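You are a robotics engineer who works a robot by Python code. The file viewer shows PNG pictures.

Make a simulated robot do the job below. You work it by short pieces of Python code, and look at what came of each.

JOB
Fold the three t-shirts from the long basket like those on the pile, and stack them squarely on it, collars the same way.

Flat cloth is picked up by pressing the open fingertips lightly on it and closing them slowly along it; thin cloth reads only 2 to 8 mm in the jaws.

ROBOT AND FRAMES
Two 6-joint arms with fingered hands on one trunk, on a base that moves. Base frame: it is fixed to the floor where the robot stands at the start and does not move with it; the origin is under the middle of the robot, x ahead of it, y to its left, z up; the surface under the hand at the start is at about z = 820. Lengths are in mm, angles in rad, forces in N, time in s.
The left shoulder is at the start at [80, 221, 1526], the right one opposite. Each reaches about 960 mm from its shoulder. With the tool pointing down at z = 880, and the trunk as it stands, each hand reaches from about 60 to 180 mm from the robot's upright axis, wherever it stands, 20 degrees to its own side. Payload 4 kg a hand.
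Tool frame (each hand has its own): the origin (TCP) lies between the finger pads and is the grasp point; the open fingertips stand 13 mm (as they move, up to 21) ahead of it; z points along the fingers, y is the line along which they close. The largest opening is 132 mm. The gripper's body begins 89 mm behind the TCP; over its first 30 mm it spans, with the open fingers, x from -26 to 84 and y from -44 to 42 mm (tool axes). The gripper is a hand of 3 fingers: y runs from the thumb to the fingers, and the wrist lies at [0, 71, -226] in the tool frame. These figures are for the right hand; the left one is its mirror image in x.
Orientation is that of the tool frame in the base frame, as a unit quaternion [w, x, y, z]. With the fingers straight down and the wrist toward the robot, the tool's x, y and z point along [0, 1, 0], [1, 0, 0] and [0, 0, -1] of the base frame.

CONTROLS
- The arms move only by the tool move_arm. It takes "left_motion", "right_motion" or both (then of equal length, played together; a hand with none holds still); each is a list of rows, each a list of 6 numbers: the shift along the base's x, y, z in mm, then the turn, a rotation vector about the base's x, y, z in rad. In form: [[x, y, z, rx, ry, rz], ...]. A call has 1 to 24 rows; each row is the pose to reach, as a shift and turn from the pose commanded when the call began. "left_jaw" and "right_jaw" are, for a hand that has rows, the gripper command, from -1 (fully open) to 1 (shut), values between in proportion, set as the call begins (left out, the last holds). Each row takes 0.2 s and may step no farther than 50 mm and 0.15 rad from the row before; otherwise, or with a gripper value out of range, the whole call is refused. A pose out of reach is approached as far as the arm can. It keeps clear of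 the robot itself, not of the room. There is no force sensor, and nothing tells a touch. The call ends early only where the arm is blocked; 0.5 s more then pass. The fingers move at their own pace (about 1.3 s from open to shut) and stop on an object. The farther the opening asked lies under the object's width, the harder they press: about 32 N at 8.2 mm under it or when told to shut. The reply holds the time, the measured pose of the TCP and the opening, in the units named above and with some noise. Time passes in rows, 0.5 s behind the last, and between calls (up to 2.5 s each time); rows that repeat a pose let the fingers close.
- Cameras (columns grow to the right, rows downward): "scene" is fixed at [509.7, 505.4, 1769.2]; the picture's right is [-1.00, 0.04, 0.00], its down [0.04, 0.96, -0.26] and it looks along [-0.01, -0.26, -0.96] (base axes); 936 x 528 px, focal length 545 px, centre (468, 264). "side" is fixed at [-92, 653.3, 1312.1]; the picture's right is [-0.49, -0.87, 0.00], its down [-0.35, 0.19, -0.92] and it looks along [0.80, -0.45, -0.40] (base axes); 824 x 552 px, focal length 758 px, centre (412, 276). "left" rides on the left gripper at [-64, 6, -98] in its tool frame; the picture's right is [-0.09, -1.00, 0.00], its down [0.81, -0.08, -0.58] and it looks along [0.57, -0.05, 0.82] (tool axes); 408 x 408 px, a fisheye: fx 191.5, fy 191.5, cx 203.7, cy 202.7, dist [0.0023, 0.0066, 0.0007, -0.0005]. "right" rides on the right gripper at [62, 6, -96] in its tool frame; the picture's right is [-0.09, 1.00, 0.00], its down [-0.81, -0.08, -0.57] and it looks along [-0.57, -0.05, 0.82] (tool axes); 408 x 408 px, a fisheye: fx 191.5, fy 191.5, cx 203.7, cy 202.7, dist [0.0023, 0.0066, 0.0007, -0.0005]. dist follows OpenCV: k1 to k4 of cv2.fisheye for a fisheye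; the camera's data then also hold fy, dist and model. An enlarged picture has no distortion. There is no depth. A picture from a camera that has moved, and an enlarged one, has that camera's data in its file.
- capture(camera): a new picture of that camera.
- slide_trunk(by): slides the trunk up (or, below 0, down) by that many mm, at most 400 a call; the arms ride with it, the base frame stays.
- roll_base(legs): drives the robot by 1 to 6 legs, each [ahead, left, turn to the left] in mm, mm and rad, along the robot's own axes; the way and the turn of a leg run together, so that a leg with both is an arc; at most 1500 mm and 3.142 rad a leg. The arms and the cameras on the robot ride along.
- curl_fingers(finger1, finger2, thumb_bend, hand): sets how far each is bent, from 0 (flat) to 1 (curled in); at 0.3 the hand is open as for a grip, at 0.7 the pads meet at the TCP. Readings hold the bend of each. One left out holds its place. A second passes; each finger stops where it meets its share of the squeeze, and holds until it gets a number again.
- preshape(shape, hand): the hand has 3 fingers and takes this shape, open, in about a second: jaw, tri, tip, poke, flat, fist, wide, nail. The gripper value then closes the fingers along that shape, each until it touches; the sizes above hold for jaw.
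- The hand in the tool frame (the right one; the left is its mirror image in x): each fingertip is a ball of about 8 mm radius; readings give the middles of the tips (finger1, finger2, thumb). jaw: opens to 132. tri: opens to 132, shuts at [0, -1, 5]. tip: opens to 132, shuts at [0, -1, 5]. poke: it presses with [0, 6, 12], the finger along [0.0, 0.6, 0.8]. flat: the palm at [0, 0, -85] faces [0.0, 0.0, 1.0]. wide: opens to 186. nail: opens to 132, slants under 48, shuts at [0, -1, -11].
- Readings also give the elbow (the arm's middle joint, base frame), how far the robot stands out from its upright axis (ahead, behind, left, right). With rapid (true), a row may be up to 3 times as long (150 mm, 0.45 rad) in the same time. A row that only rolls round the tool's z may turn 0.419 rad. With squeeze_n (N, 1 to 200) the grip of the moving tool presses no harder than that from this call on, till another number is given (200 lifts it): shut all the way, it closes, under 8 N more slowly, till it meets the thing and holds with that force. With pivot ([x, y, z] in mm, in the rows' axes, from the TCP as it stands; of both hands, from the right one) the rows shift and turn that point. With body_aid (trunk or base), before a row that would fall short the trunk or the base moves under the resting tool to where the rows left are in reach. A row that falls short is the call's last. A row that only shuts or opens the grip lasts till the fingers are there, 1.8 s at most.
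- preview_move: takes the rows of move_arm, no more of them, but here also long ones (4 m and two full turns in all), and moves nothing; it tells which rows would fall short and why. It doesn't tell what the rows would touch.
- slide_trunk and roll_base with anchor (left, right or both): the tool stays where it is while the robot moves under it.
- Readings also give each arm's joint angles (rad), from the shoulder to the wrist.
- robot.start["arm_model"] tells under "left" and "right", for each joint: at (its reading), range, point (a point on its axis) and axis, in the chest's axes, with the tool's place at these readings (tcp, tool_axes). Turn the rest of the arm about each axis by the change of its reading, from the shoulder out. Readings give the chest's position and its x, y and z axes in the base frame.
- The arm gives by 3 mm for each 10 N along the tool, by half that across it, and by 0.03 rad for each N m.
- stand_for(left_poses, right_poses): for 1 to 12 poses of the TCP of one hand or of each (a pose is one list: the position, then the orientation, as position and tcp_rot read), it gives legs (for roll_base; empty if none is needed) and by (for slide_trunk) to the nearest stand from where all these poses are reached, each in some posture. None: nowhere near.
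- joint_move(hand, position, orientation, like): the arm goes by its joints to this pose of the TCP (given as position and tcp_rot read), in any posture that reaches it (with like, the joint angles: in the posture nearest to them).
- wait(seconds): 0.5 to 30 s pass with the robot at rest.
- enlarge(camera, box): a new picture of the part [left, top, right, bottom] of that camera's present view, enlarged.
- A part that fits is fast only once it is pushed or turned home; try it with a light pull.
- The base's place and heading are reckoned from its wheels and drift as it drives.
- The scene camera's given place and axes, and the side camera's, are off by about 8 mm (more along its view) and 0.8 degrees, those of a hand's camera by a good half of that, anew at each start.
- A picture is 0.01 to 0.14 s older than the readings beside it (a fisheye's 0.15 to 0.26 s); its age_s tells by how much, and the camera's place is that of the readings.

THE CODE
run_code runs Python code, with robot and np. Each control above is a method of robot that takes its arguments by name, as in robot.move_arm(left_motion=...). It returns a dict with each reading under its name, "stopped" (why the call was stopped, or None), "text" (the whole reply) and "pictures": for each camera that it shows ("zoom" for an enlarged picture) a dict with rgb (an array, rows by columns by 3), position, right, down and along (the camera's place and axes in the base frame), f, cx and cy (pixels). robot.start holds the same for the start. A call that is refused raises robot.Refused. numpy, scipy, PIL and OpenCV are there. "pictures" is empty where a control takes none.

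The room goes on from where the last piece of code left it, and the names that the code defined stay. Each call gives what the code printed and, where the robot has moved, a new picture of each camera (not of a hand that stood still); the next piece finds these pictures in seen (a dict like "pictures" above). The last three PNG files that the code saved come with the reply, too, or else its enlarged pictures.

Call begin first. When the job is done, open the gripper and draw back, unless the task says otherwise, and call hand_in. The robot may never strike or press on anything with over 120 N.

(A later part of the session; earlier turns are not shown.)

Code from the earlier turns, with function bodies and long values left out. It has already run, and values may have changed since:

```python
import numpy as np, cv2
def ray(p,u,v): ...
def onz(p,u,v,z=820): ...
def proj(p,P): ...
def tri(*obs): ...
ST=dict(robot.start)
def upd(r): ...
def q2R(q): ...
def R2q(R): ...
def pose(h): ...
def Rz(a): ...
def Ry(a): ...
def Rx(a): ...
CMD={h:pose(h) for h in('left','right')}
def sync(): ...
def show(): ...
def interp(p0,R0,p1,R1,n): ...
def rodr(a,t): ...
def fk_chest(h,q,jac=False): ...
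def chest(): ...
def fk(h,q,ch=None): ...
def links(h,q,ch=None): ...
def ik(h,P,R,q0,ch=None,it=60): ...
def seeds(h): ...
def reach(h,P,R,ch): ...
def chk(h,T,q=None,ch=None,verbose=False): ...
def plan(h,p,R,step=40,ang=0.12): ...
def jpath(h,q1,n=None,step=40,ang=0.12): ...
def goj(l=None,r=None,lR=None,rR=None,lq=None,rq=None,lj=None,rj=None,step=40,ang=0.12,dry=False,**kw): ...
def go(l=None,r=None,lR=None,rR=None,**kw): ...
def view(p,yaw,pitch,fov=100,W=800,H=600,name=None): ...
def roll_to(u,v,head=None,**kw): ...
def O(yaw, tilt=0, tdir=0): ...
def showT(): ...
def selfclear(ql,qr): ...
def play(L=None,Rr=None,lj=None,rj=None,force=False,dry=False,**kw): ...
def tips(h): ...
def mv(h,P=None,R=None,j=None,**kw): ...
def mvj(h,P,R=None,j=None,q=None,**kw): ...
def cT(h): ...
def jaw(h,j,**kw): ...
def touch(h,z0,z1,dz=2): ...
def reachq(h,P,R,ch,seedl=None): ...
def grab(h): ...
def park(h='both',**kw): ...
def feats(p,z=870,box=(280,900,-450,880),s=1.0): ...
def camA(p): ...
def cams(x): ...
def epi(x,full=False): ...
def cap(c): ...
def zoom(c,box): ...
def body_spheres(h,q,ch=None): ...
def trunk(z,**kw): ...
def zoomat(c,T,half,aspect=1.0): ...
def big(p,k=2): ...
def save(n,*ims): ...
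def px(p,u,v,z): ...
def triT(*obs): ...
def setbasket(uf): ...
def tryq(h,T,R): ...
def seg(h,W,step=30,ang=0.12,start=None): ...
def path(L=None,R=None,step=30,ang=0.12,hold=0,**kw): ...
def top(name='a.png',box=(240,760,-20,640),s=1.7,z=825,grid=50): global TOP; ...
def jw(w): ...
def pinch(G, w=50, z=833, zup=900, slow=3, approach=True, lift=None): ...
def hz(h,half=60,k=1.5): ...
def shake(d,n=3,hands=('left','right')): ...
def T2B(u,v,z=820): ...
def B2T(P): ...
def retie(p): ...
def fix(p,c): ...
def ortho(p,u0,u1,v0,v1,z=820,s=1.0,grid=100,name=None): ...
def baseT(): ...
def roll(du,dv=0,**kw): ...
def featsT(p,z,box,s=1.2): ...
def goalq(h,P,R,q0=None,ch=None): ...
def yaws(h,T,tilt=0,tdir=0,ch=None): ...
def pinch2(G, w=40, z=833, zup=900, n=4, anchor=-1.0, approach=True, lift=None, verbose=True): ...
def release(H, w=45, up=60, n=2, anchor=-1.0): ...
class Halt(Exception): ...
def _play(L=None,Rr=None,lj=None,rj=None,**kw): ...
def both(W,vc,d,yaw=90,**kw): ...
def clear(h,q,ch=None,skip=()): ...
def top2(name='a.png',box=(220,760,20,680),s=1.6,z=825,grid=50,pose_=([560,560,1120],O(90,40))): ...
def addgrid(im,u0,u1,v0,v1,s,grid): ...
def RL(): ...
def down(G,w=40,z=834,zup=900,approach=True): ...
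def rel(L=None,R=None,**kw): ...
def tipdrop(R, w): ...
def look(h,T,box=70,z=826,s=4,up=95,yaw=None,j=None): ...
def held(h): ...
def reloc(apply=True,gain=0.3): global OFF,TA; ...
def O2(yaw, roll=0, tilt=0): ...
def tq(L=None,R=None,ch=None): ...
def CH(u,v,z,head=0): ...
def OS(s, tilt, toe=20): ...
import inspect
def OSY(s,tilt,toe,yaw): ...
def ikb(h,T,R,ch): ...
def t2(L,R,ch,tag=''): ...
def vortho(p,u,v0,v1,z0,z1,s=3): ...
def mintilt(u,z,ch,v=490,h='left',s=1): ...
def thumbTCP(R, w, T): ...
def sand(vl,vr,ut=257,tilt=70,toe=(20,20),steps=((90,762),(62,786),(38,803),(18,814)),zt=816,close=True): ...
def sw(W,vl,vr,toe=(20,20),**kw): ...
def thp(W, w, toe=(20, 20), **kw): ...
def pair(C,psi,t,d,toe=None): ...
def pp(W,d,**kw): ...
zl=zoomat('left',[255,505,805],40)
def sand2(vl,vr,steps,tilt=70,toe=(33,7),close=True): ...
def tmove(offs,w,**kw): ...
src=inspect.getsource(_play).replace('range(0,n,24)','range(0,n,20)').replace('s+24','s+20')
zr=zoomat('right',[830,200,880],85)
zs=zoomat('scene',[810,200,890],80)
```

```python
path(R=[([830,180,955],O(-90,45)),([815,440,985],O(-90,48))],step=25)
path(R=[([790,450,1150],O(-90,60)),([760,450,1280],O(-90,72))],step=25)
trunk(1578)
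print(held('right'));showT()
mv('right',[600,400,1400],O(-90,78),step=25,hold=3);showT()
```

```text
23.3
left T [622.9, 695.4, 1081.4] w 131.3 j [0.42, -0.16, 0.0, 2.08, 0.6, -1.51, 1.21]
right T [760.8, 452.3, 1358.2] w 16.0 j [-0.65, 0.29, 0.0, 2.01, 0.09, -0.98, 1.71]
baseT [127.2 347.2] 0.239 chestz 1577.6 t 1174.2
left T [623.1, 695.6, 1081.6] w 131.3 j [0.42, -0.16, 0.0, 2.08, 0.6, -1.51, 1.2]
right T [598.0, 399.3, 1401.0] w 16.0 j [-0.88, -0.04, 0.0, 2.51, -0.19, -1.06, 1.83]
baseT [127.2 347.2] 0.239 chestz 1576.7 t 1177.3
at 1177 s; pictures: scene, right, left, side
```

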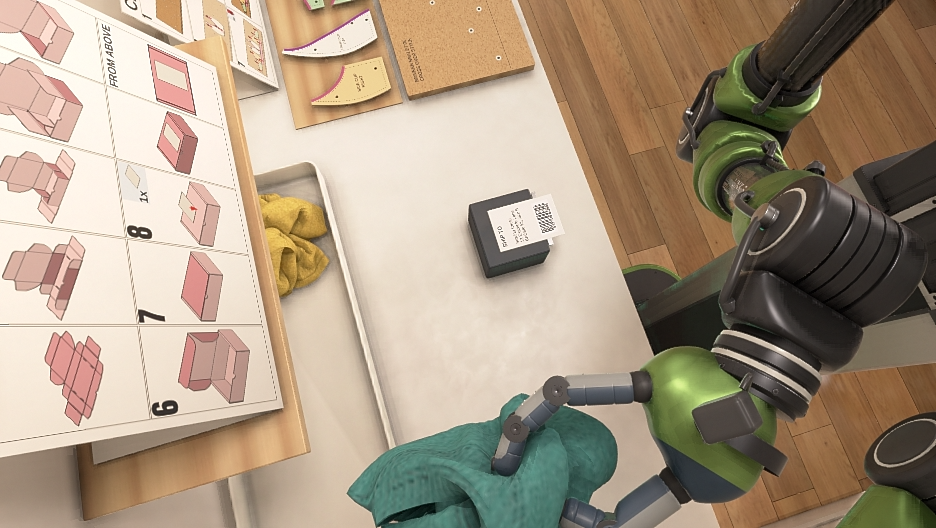

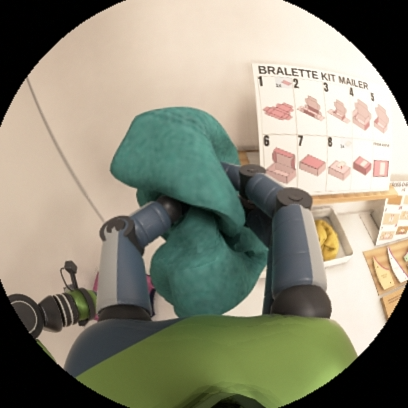

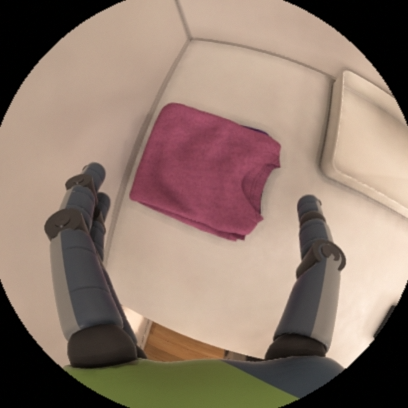

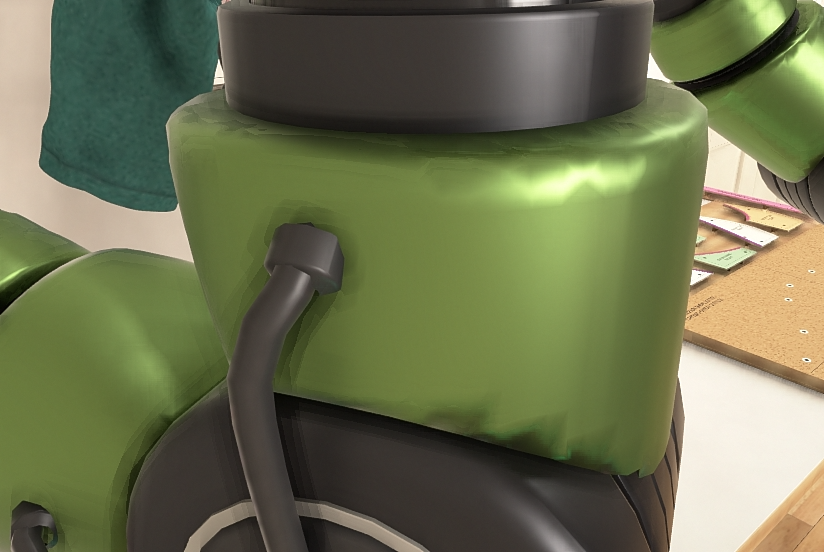

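```python
roll(-230,40)
mv('right',[500,380,1250],O(-90,62),step=25,hold=2)
mvj('left',[330,640,1060],O(90,70,-50))
upd(robot.wait(seconds=1));showT()
zl=zoomat('left',[510,380,1080],105);zs=zoomat('side',[510,380,1080],250)
save('a.png',big(zl,2));save('b.png',zs['rgb'])
```

```text
Traceback (most recent call last):
  File "code133", line 3, in <module>
    mvj('left',[330,640,1060],O(90,70,-50))
    ~~~^^^^^^^^^^^^^^^^^^^^^^^^^^^^^^^^^^^^
  File "code19", line 9, in mvj
    return goj(l=T2B(*P),lR=R,lj=j,lq=q,**kw) if h=='left' else goj(r=T2B(*P),rR=R,rj=j,rq=q,**kw)
           ~~~^^^^^^^^^^^^^^^^^^^^^^^^^^^^^^^
  File "code7", line 8, in goj
    if e>5e-3: raise Exception(f'{h} unreachable {e} {q}')
               ^^^^^^^^^^^^^^^^^^^^^^^^^^^^^^^^^^^^^^^^^^^
Exception: left unreachable 0.13803646084305812 [ 0.78 -0.05  0.    1.38  1.67 -2.01  0.75]
at 1185 s; pictures: scene, right, left, side
```

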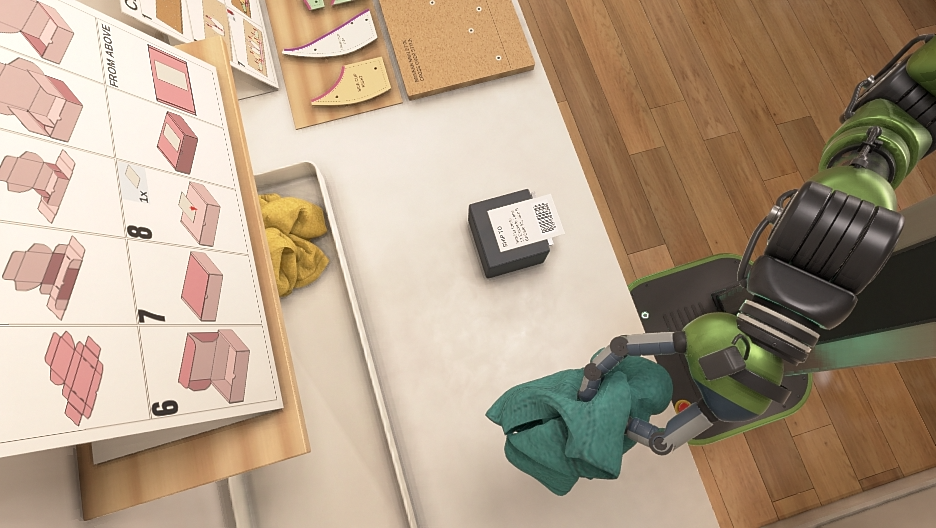

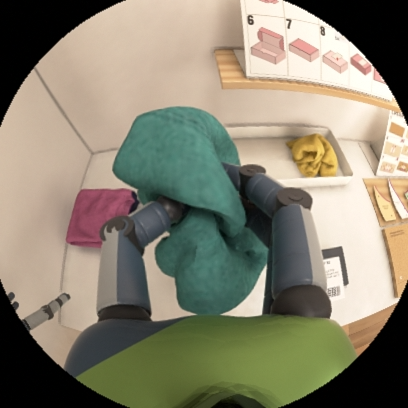

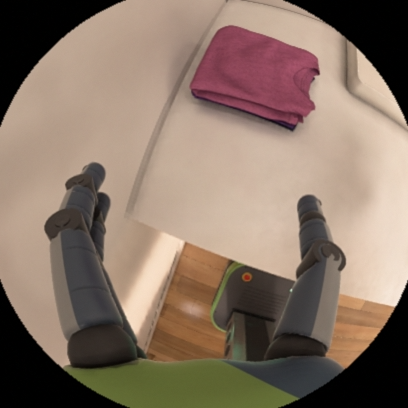

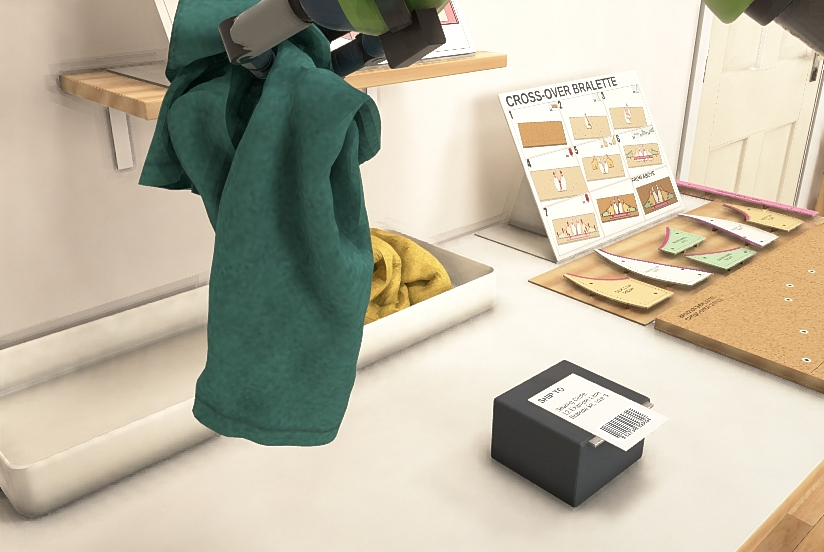

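```python
path(R=[([600,400,1200],O(-90,62)),([600,400,1130],O(-90,58)),([520,400,1010],O(-90,48)),([400,400,890],O(-90,30)),([350,400,875],O(-90,25))],step=22,hold=2)
top(box=(200,760,150,650),s=1.8)
```

```text
at 1194 s; pictures: scene, right, side, a.png
```

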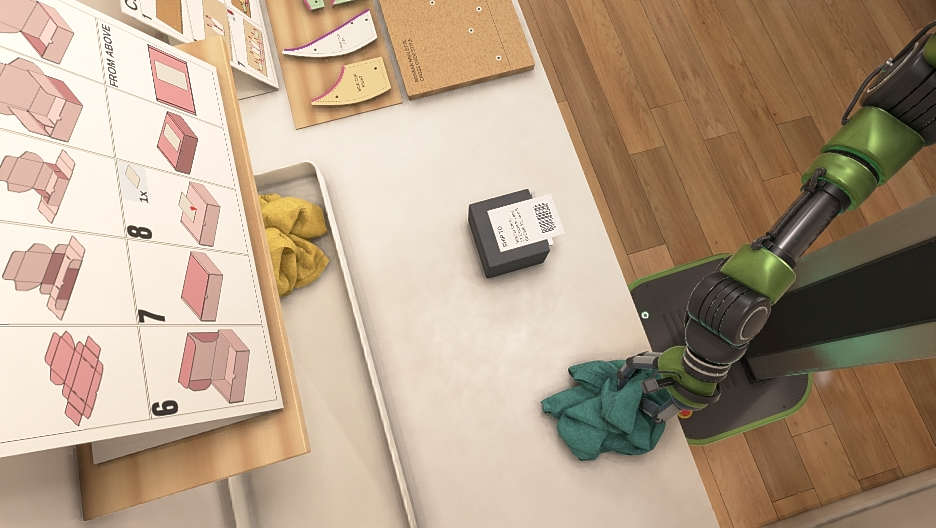

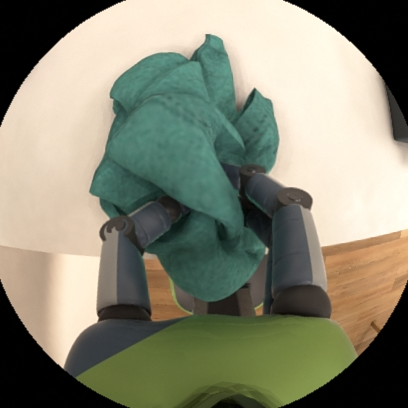

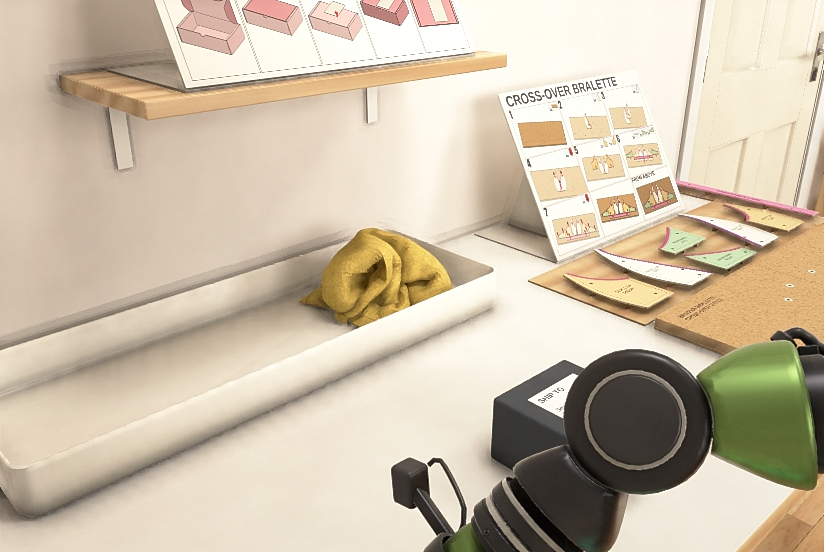

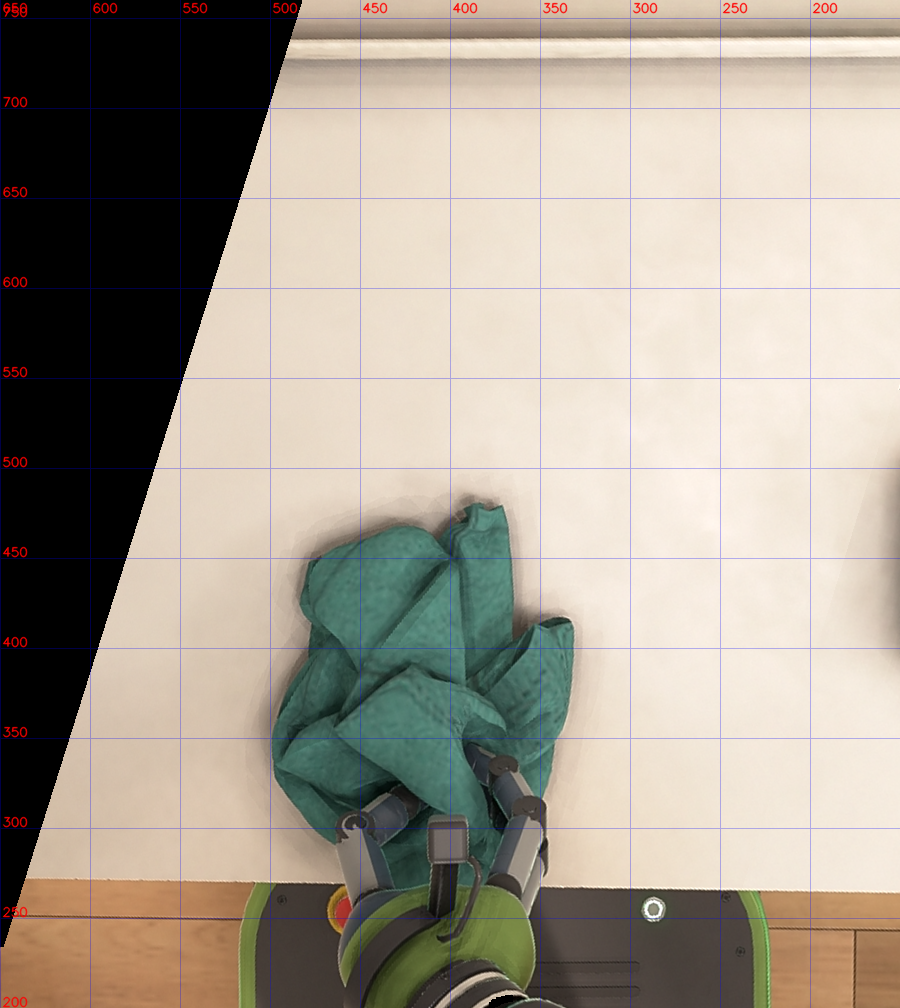

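```python
save('a.png',zoomat('scene',[420,390,840],62)['rgb'])
save('b.png',big(zoomat('right',[440,370,840],70),2))
```

```text
at 1194 s; pictures: a.png, b.png
```

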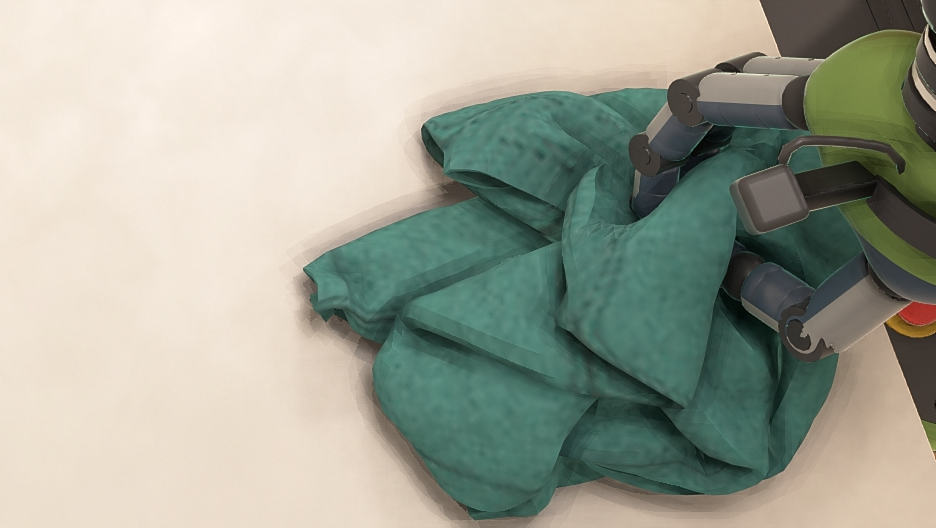

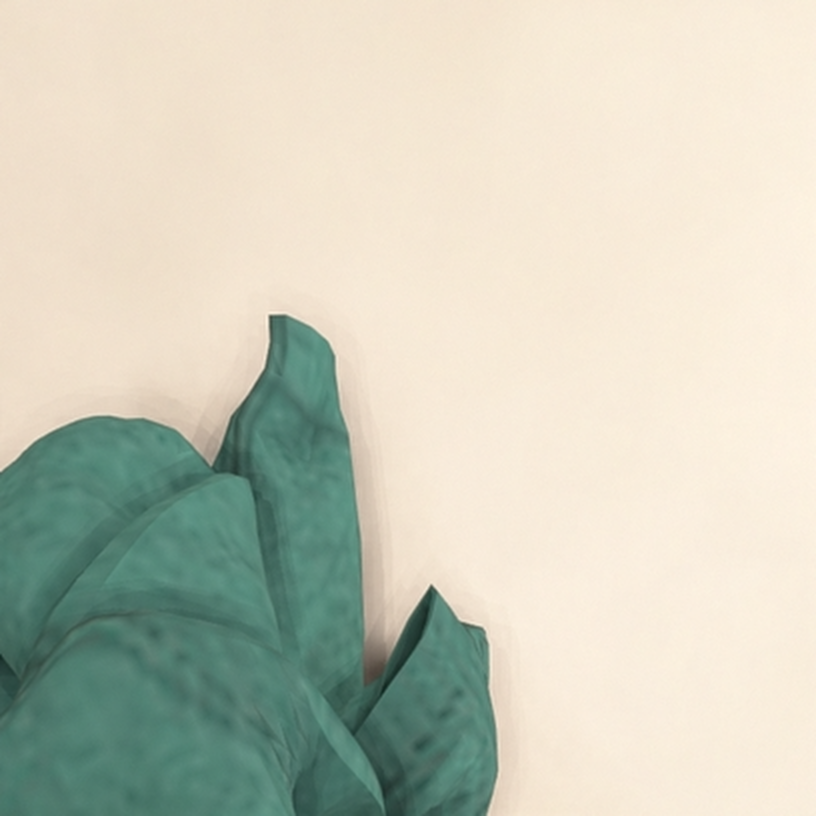

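```python
path(R=[([400,400,1000],O(-90,42)),([480,380,1300],O(-90,68))],step=35,hold=1)
shake([0,0,-60],2,hands=('right',));upd(robot.wait(seconds=1.5))
mvj('left',[360,470,885],OS(1,85,40))
upd(robot.wait(seconds=1));showT()
zl=zoomat('left',[490,380,1000],75);zs=zoomat('side',[490,380,1020],130)
save('a.png',big(zl,2));save('b.png',zs['rgb'])
```

```text
left T [365.0, 470.3, 895.1] w 130.5 j [0.04, -0.2, 0.0, 1.17, 1.09, -0.62, -1.54]
right T [480.2, 377.7, 1301.4] w 15.9 j [-0.45, 0.0, 0.0, 2.23, 0.33, -0.99, 1.55]
baseT [-104.8  385.1] 0.247 chestz 1576.6 t 1207.7
at 1208 s; pictures: scene, right, left, side, a.png, b.png
```

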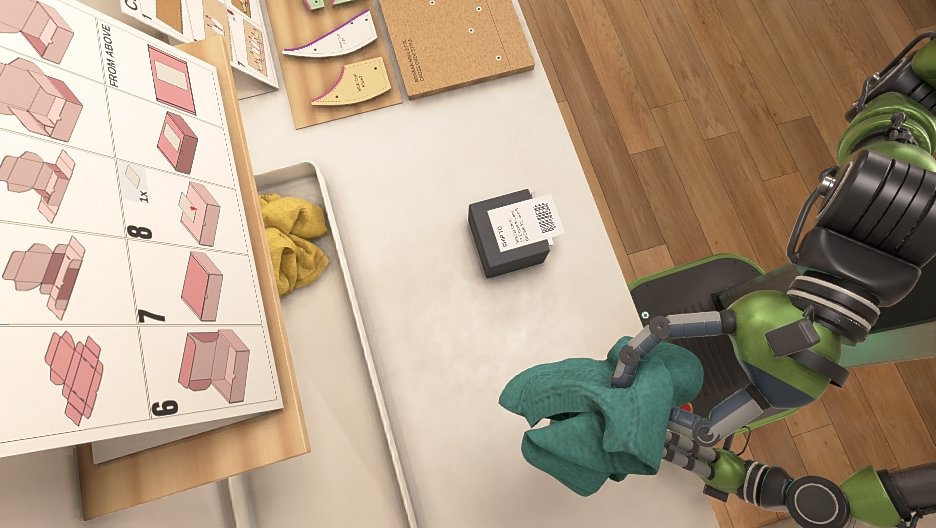

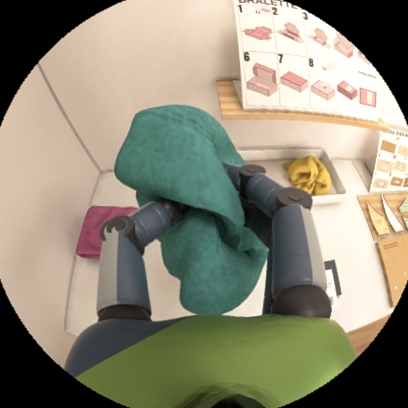

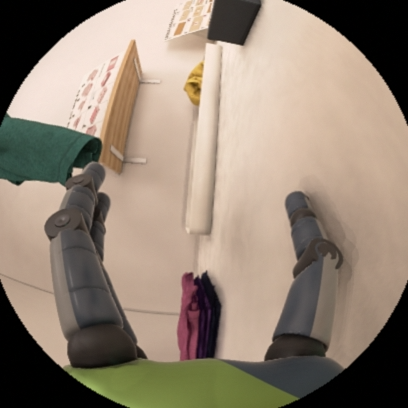

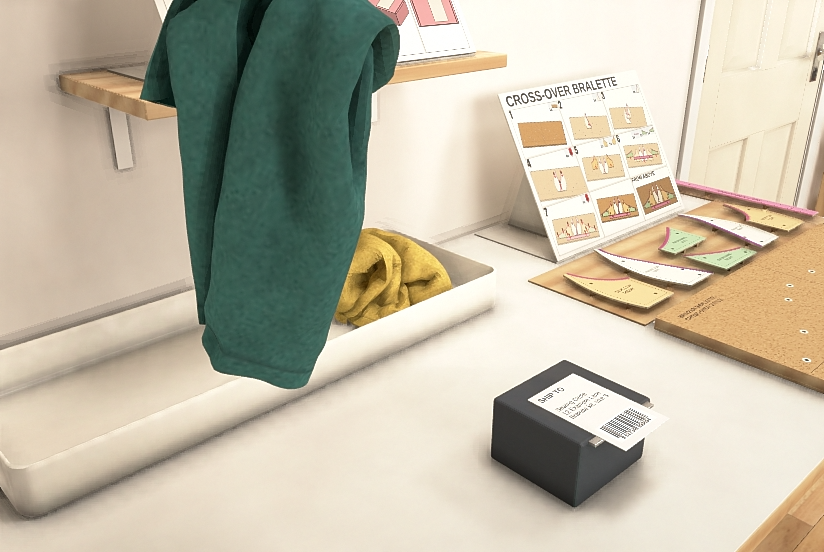

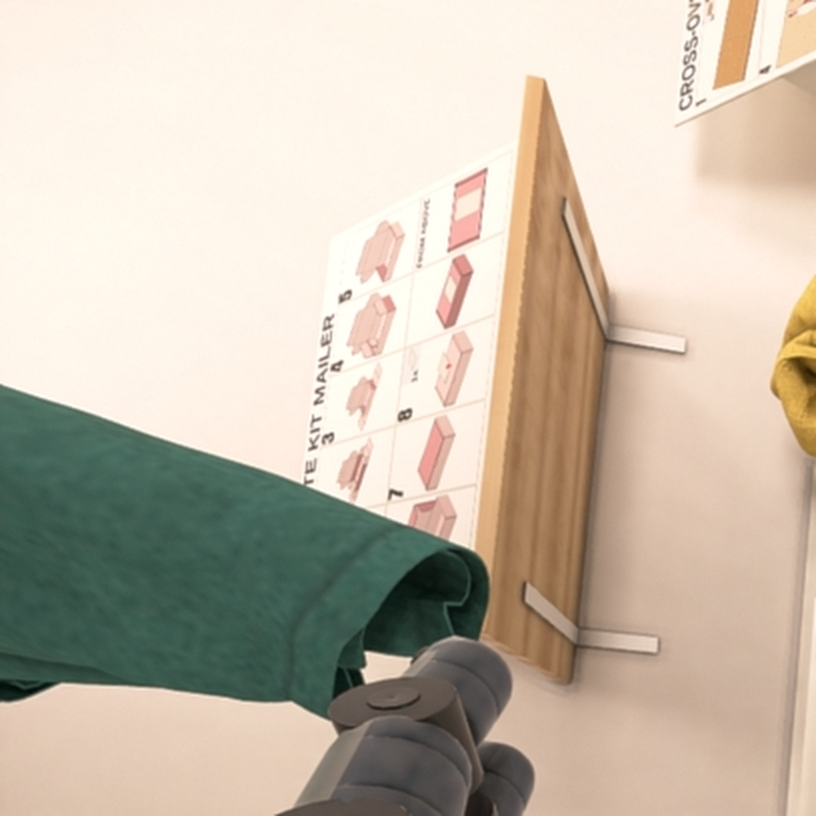

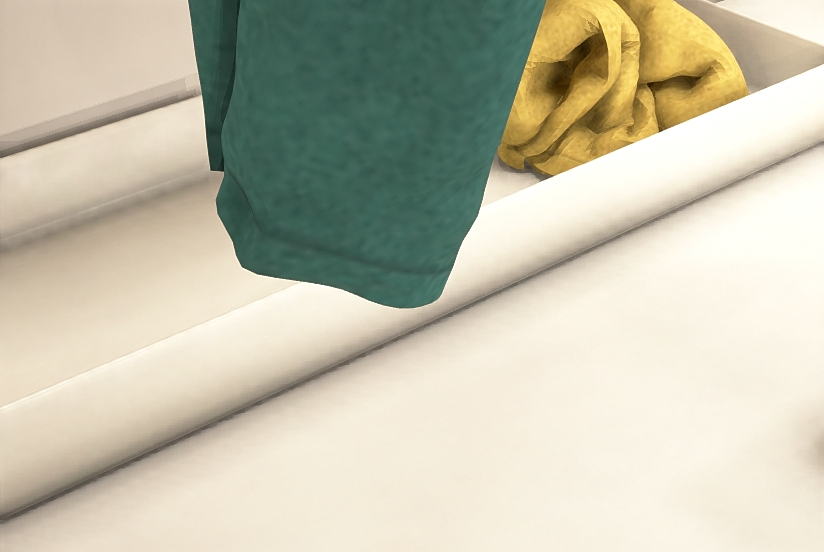

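```python
print(tips('left').round(1),ST['left_fingertips'],(pose('left')[1]*CMD['left'][1].inv()).magnitude())
rel(L=[0,0,40],lj=jw(40),step=20);showT();print(tips('left').round(1))
# make the clearance check include the fingertips and knuckles against the table top (allowing only a light touch)
_play0=play
def play(L=None,Rr=None,lj=None,rj=None,force=False,**kw):
    for h,T,j in(('left',L,lj),('right',Rr,rj)):
        if T is None or force: continue
        w=ST[h+'_grip_width'] if j is None else (1-j)*66
        for p,R in T:
            for t,r in(([12,w/2+8,5],8),([-12,w/2+8,5],8),([0,-w/2-8,4],8),([0,-(42+w*0.25),-38],12),([0,42+w*0.25,-38],12)):
                x=B2T(p+R.apply(t))
                if x[0]>272 and 800<x[2]<817+r-2: raise Exception(f'{h} finger would press into the table at {np.round(x)}')
    return _play0(L,Rr,lj,rj,force=force,**kw)
```

```text
[[365.  457.9 970.1]
 [381.2 476.9 968.1]
 [366.  466.4 827.4]] [[-12.6, 74.9, 4.1], [12.5, 73.9, 4.4], [0.4, -67.5, 6.9]] 0.02131589666371191
left T [356.7, 468.7, 926.0] w 38.5 j [0.04, -0.28, 0.0, 1.36, 0.94, -0.69, -1.35]
right T [483.5, 378.3, 1300.6] w 15.9 j [-0.45, 0.0, 0.0, 2.24, 0.33, -0.99, 1.56]
baseT [-104.8  385.1] 0.247 chestz 1577.5 t 1209.6
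[[354.7 457.1 952.4]
 [370.7 474.4 950.7]
 [356.9 466.8 900.2]]
at 1210 s; pictures: scene, left, side
```

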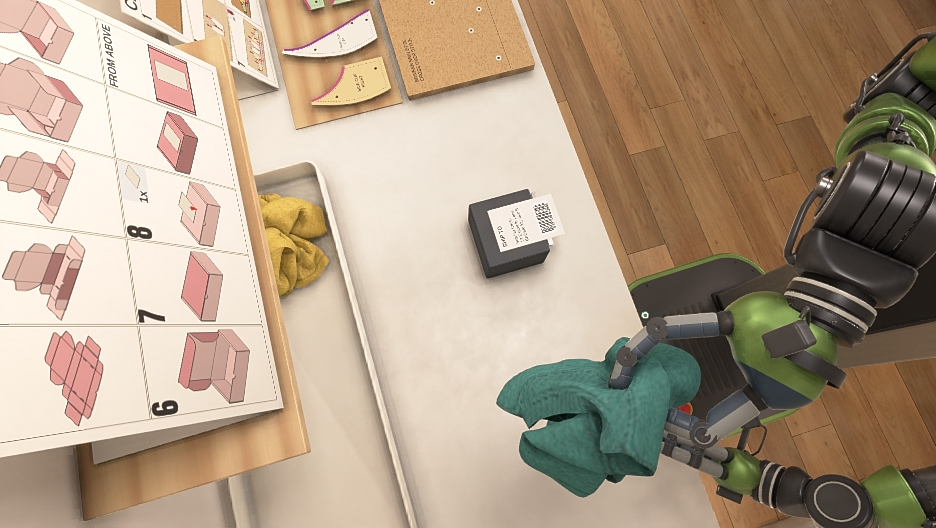

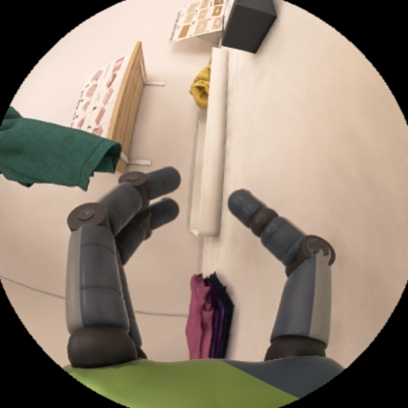

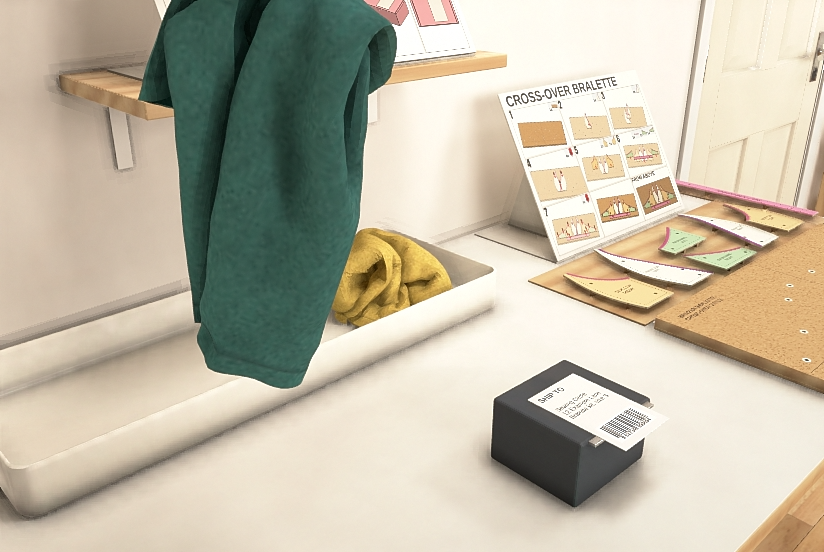

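```python
Rr0=CMD['right'][1]
for a in(60,90,120,-60,-90):
    print(a,end='');tq(None,([500,380,1300],Rz(a)*Rr0))
    print(a,end='');tq(None,([500,380,1280],Rz(a)*O(-90,45)))
zl=zoomat('left',[490,380,1000],50)
save('a.png',big(zl,2))
```

```text
60  right [500, 380, 1300] e0.000 m0.11 [-0.0, 0.38, 0.0, 1.73, 1.42, -1.9, 0.73] (229, 'knuckle', 'shelf') self 
60  right [500, 380, 1280] e0.104 m0.00 [-0.08, 0.51, 0.0, 1.69, 1.21, -2.01, 1.03] (213, 'knuckle', 'shelf') self 
90  right [500, 380, 1300] e0.444 m0.00 [0.01, 0.69, 0.0, 1.21, 1.48, -2.01, 0.43] (124, 'wrist', 'shelf') self 
90  right [500, 380, 1280] e0.598 m0.00 [-0.06, 0.75, 0.0, 1.29, 1.23, -2.01, 0.62] (123, 'wrist', 'shelf') self 
120  right [500, 380, 1300] e0.626 m0.00 [-0.08, 1.22, 0.0, 0.26, 0.71, -2.01, -0.55] (28, 'wrist', 'shelf') self 
120  right [500, 380, 1280] e0.958 m0.00 [-0.11, 1.06, 0.0, 0.8, 0.69, -2.01, -0.19] (47, 'wrist', 'shelf') self 
-60  right [500, 380, 1300] e0.000 m0.24 [-0.78, 0.44, 0.0, 1.62, -1.07, -1.32, 2.77] (241, 'tip', 'shelf') self 
-60  right [500, 380, 1280] e0.000 m0.20 [-0.69, 0.48, 0.0, 1.73, -0.7, -1.46, 2.8] (238, 'knuckle', 'shelf') self 
-90  right [500, 380, 1300] e0.157 m0.00 [-0.75, 0.77, 0.0, 1.06, -1.29, -1.66, 3.0] (214, 'knuckle', 'shelf') self 
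-90  right [500, 380, 1280] e0.230 m0.00 [-0.69, 0.71, 0.0, 1.33, -0.98, -1.68, 3.0] (209, 'knuckle', 'shelf') self
at 1210 s; pictures: a.png
```

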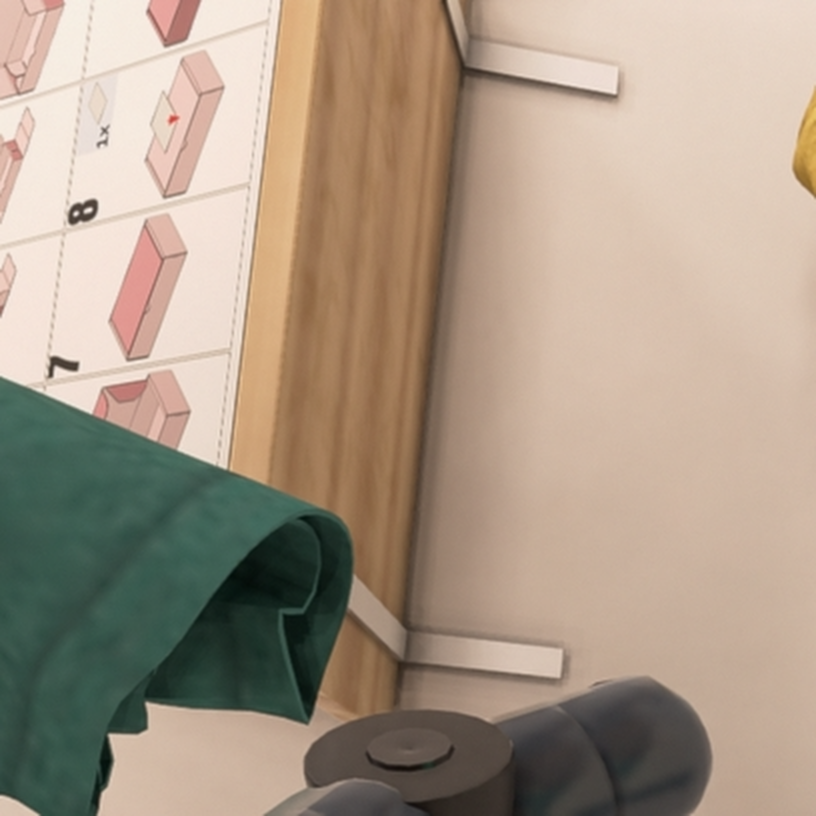

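```python
mv('left',[330,520,930],step=30)
mv('right',[480,340,1300],Rz(55)*Rr0,step=20,ang=0.08);upd(robot.wait(seconds=2));showT()
zl=zoomat('left',[480,350,1010],55);zs=zoomat('side',[480,350,1030],110)
save('a.png',big(zl,2));save('b.png',zs['rgb'])
```

```text
left T [327.1, 518.8, 932.0] w 38.6 j [0.3, -0.34, 0.0, 1.43, 0.95, -0.88, -1.54]
right T [480.7, 340.1, 1300.3] w 16.4 j [0.08, 0.28, 0.0, 1.88, 1.44, -1.9, 0.79]
baseT [-104.8  385.1] 0.247 chestz 1576.9 t 1216.6
at 1217 s; pictures: scene, right, left, side, a.png, b.png
```

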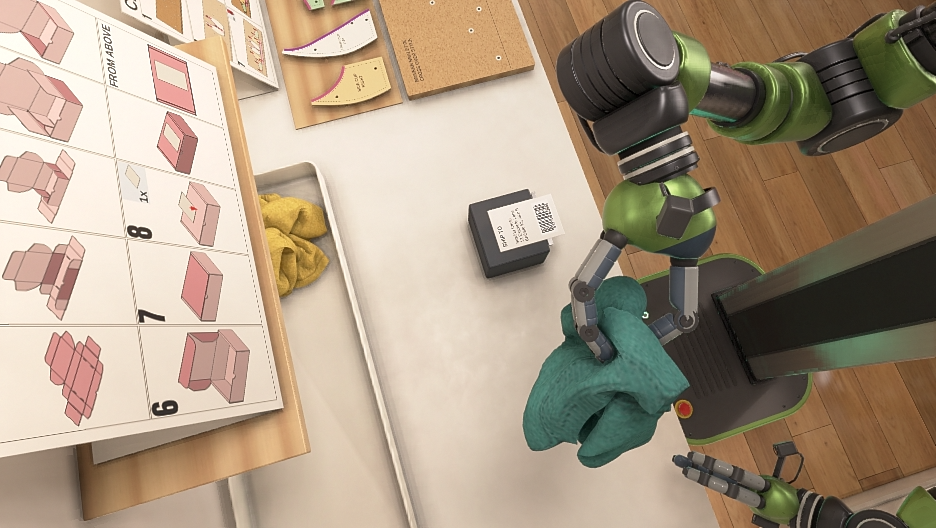

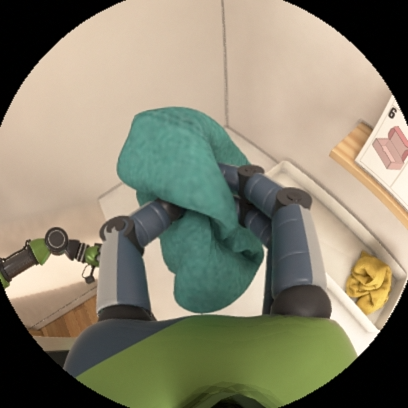

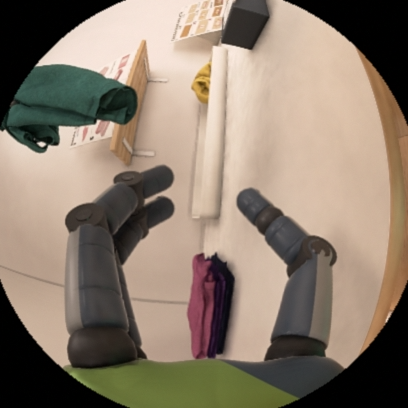

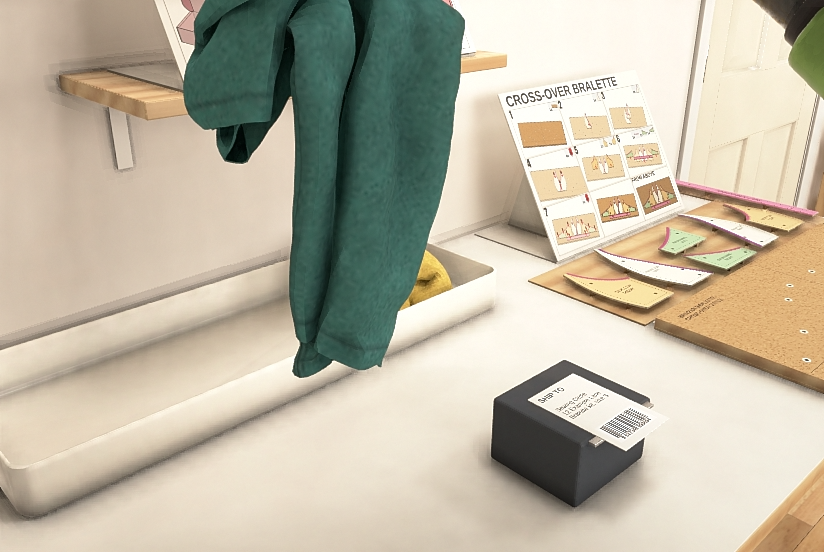

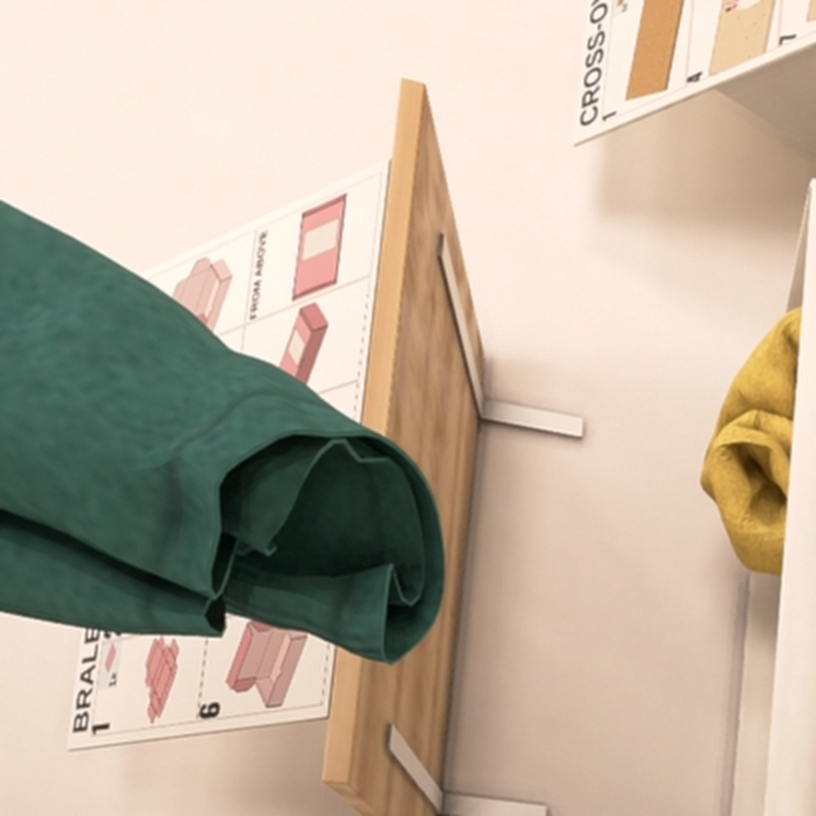

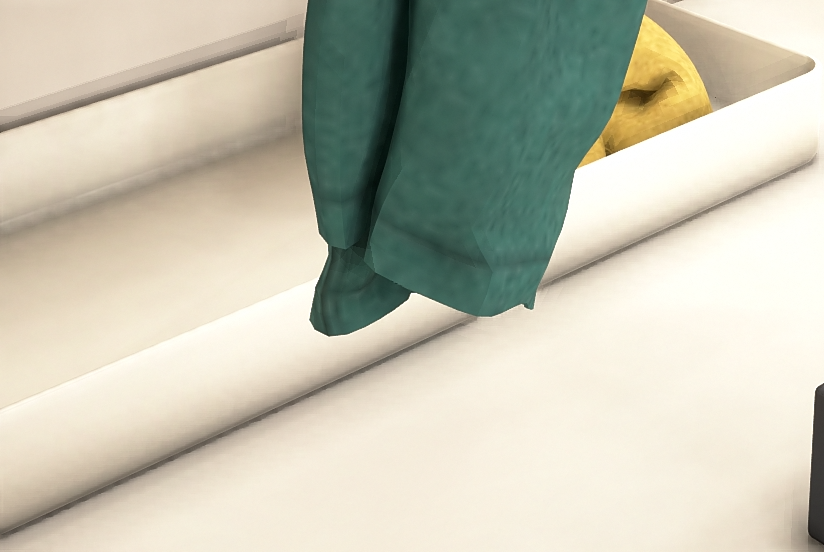

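```python
print('H1',triT((zl,195,330),(zs,330,335)))
print('H2',triT((zl,111,316),(zs,345,248)))
print('near pleat',triT((zl,107,298),(zs,366,265)), triT((zl,110,243),(zs,490,316)), triT((zl,172,220),(zs,532,308)))
for td in(-30,-50,-70):
    for t in(50,70,85):
        print(td,t,end='');tq(([520,375,1000],Rz(td)*O(90,t)),None)
```

```text
H1 (array([ 462.4,  400.9, 1036.6]), array([6.3, 6.3]))
H2 (array([ 443. ,  408.7, 1074.3]), array([7.1, 7.1]))
near pleat (array([ 434.8,  405.6, 1072.2]), array([4.9, 4.9])) (array([ 409.1,  389.4, 1061.3]), array([7.4, 7.4])) (array([ 428.2,  357.9, 1043.1]), array([7.1, 7.1]))
-30 50  left [520, 375, 1000] e0.000 m0.83 [-0.18, 0.18, 0.0, 1.29, 1.05, -1.17, 0.61] (195, 'fing', 'table') self 
-30 70  left [520, 375, 1000] e0.000 m0.95 [-0.15, 0.14, 0.0, 1.14, 1.43, -1.05, 0.04] (159, 'box', 'table') self 
-30 85  left [520, 375, 1000] e0.000 m0.83 [-0.14, 0.2, 0.0, 0.87, 1.76, -1.11, -0.47] (120, 'box', 'table') self 
-50 50  left [520, 375, 1000] e0.000 m0.49 [-0.1, 0.35, 0.0, 1.06, 1.06, -1.52, 0.34] (195, 'fing', 'table') self 
-50 70  left [520, 375, 1000] e0.000 m0.55 [-0.04, 0.35, 0.0, 0.85, 1.33, -1.46, -0.13] (159, 'box', 'table') self 
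-50 85  left [520, 375, 1000] e0.004 m0.18 [-0.02, 0.59, 0.0, 0.21, 1.54, -1.51, -0.71] (121, 'box', 'table') self 
-70 50  left [520, 375, 1000] e0.000 m0.27 [-0.07, 0.62, 0.0, 0.62, 0.95, -1.73, -0.0] (195, 'fing', 'table') self 
-70 70  left [520, 375, 1000] e0.081 m0.06 [-0.01, 0.78, 0.0, 0.1, 1.12, -1.67, -0.54] (171, 'box', 'table') self 
-70 85  left [520, 375, 1000] e0.179 m0.17 [0.01, 0.5, 0.0, 0.55, 1.31, -1.84, -0.51] (165, 'box', 'table') self
at 1217 s; pictures: none, as the robot has not moved
```

```python
Rg=Rz(-50)*O(90,75)
mvj('left',[395,490,1010],Rg,j=jw(50));upd(robot.wait(seconds=1.5));showT()
zl2=zoomat('left',[462,401,1045],70)
save('a.png',big(zl2,2))
print(np.array(px(zl2,462,401,1037))*2)
```

```text
left T [392.6, 487.7, 1011.3] w 48.8 j [0.28, -0.03, 0.0, 1.32, 1.29, -1.8, -0.17]
right T [480.7, 340.2, 1300.3] w 16.4 j [0.08, 0.28, 0.0, 1.88, 1.44, -1.9, 0.79]
baseT [-104.8  385.1] 0.247 chestz 1577.1 t 1221.4
[381.33 580.94]
at 1221 s; pictures: scene, left, side, a.png
```

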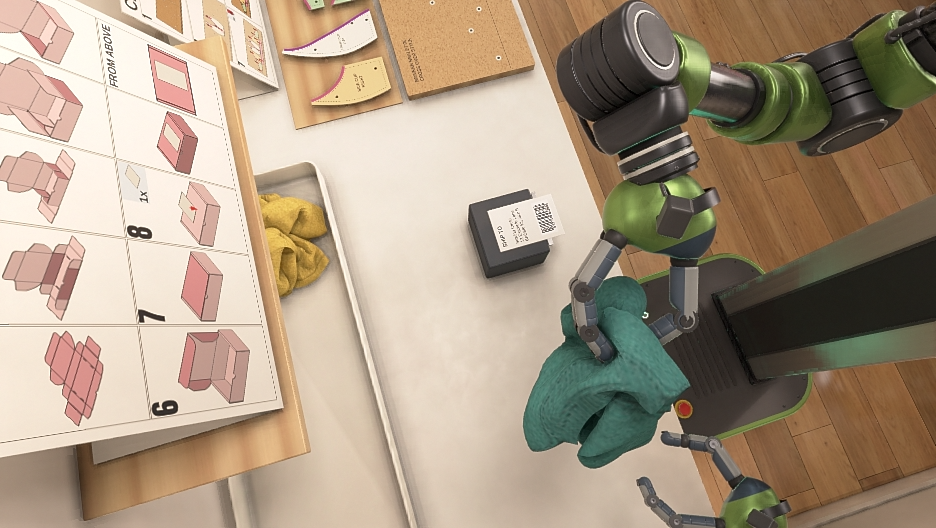

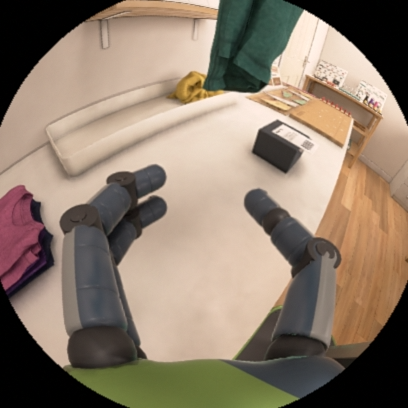

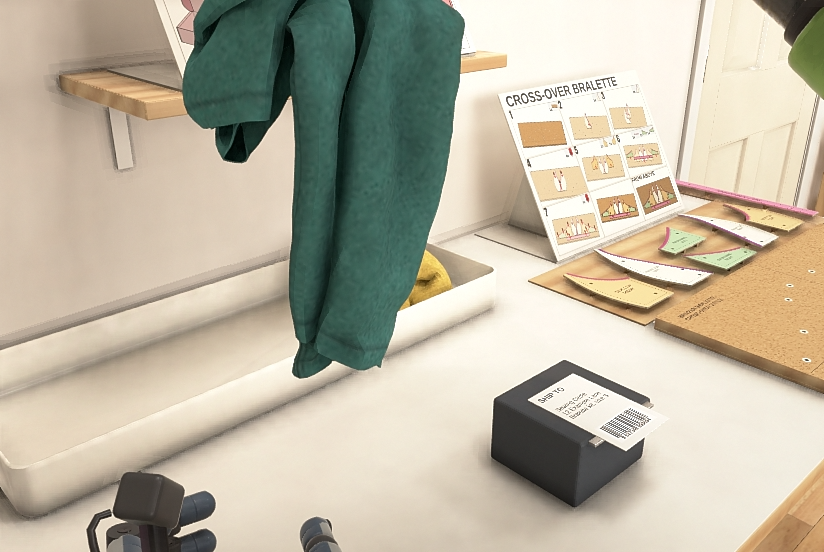

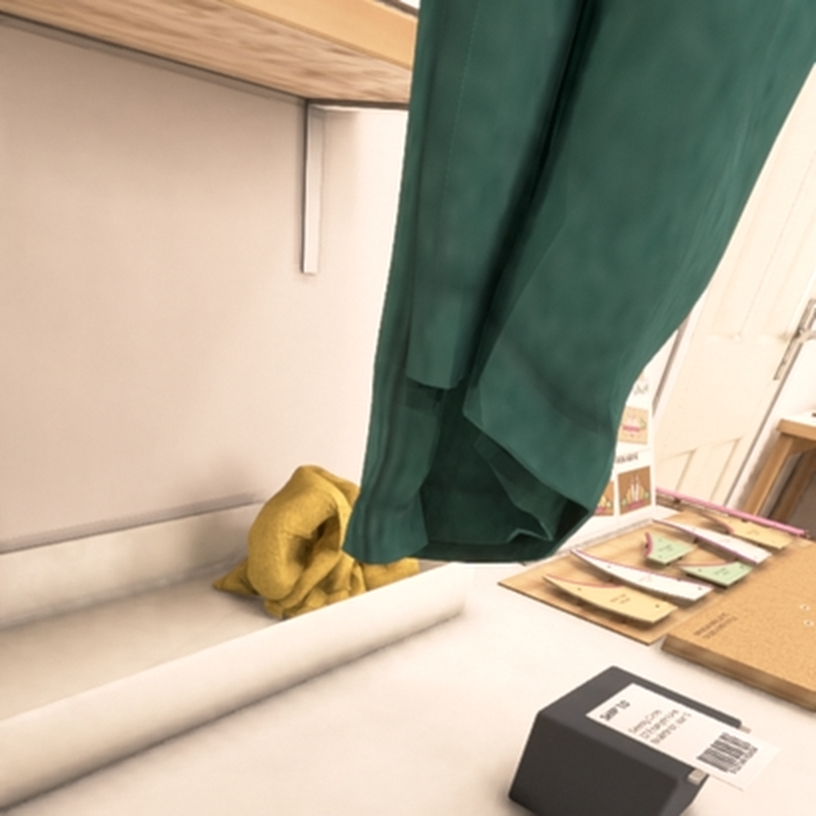

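```python
H1,e=triT((zl,195,330),(zl2,185,281));print(H1,e,triT((zs,330,335),(zl2,185,281)),triT((zl,195,330),(zl2,185,281),(zs,330,335)))
print('H2',triT((zl,111,316),(zl2,222,194)))
H=triT((zl,195,330),(zl2,185,281),(zs,330,335))[0]
zax=B2T(T2B(0,0,0)+Rg.apply([0,0,1]))-B2T(T2B(0,0,0));zax[2]=0;zax/=np.linalg.norm(zax)
mv('left',H-zax*35+[0,0,12],Rg,step=20,hold=3);showT()
save('a.png',big(cap('left'),2));save('b.png',zoomat('side',H,90)['rgb'])
```

```text
[ 468.   402.7 1038.6] [2.8 2.8] (array([ 471.8,  389.7, 1033.4]), array([4., 4.])) (array([ 465.4,  399.9, 1037.7]), array([6. , 2.9, 7.2]))
H2 (array([ 447.4,  411.9, 1076.8]), array([3.2, 3.2]))
left T [440.8, 427.1, 1053.3] w 48.8 j [0.09, 0.04, 0.0, 1.38, 1.35, -1.64, -0.01]
right T [480.7, 340.0, 1300.3] w 16.4 j [0.08, 0.28, 0.0, 1.88, 1.44, -1.9, 0.79]
baseT [-104.8  385.1] 0.247 chestz 1577.1 t 1222.9
at 1223 s; pictures: scene, left, side, a.png, b.png
```

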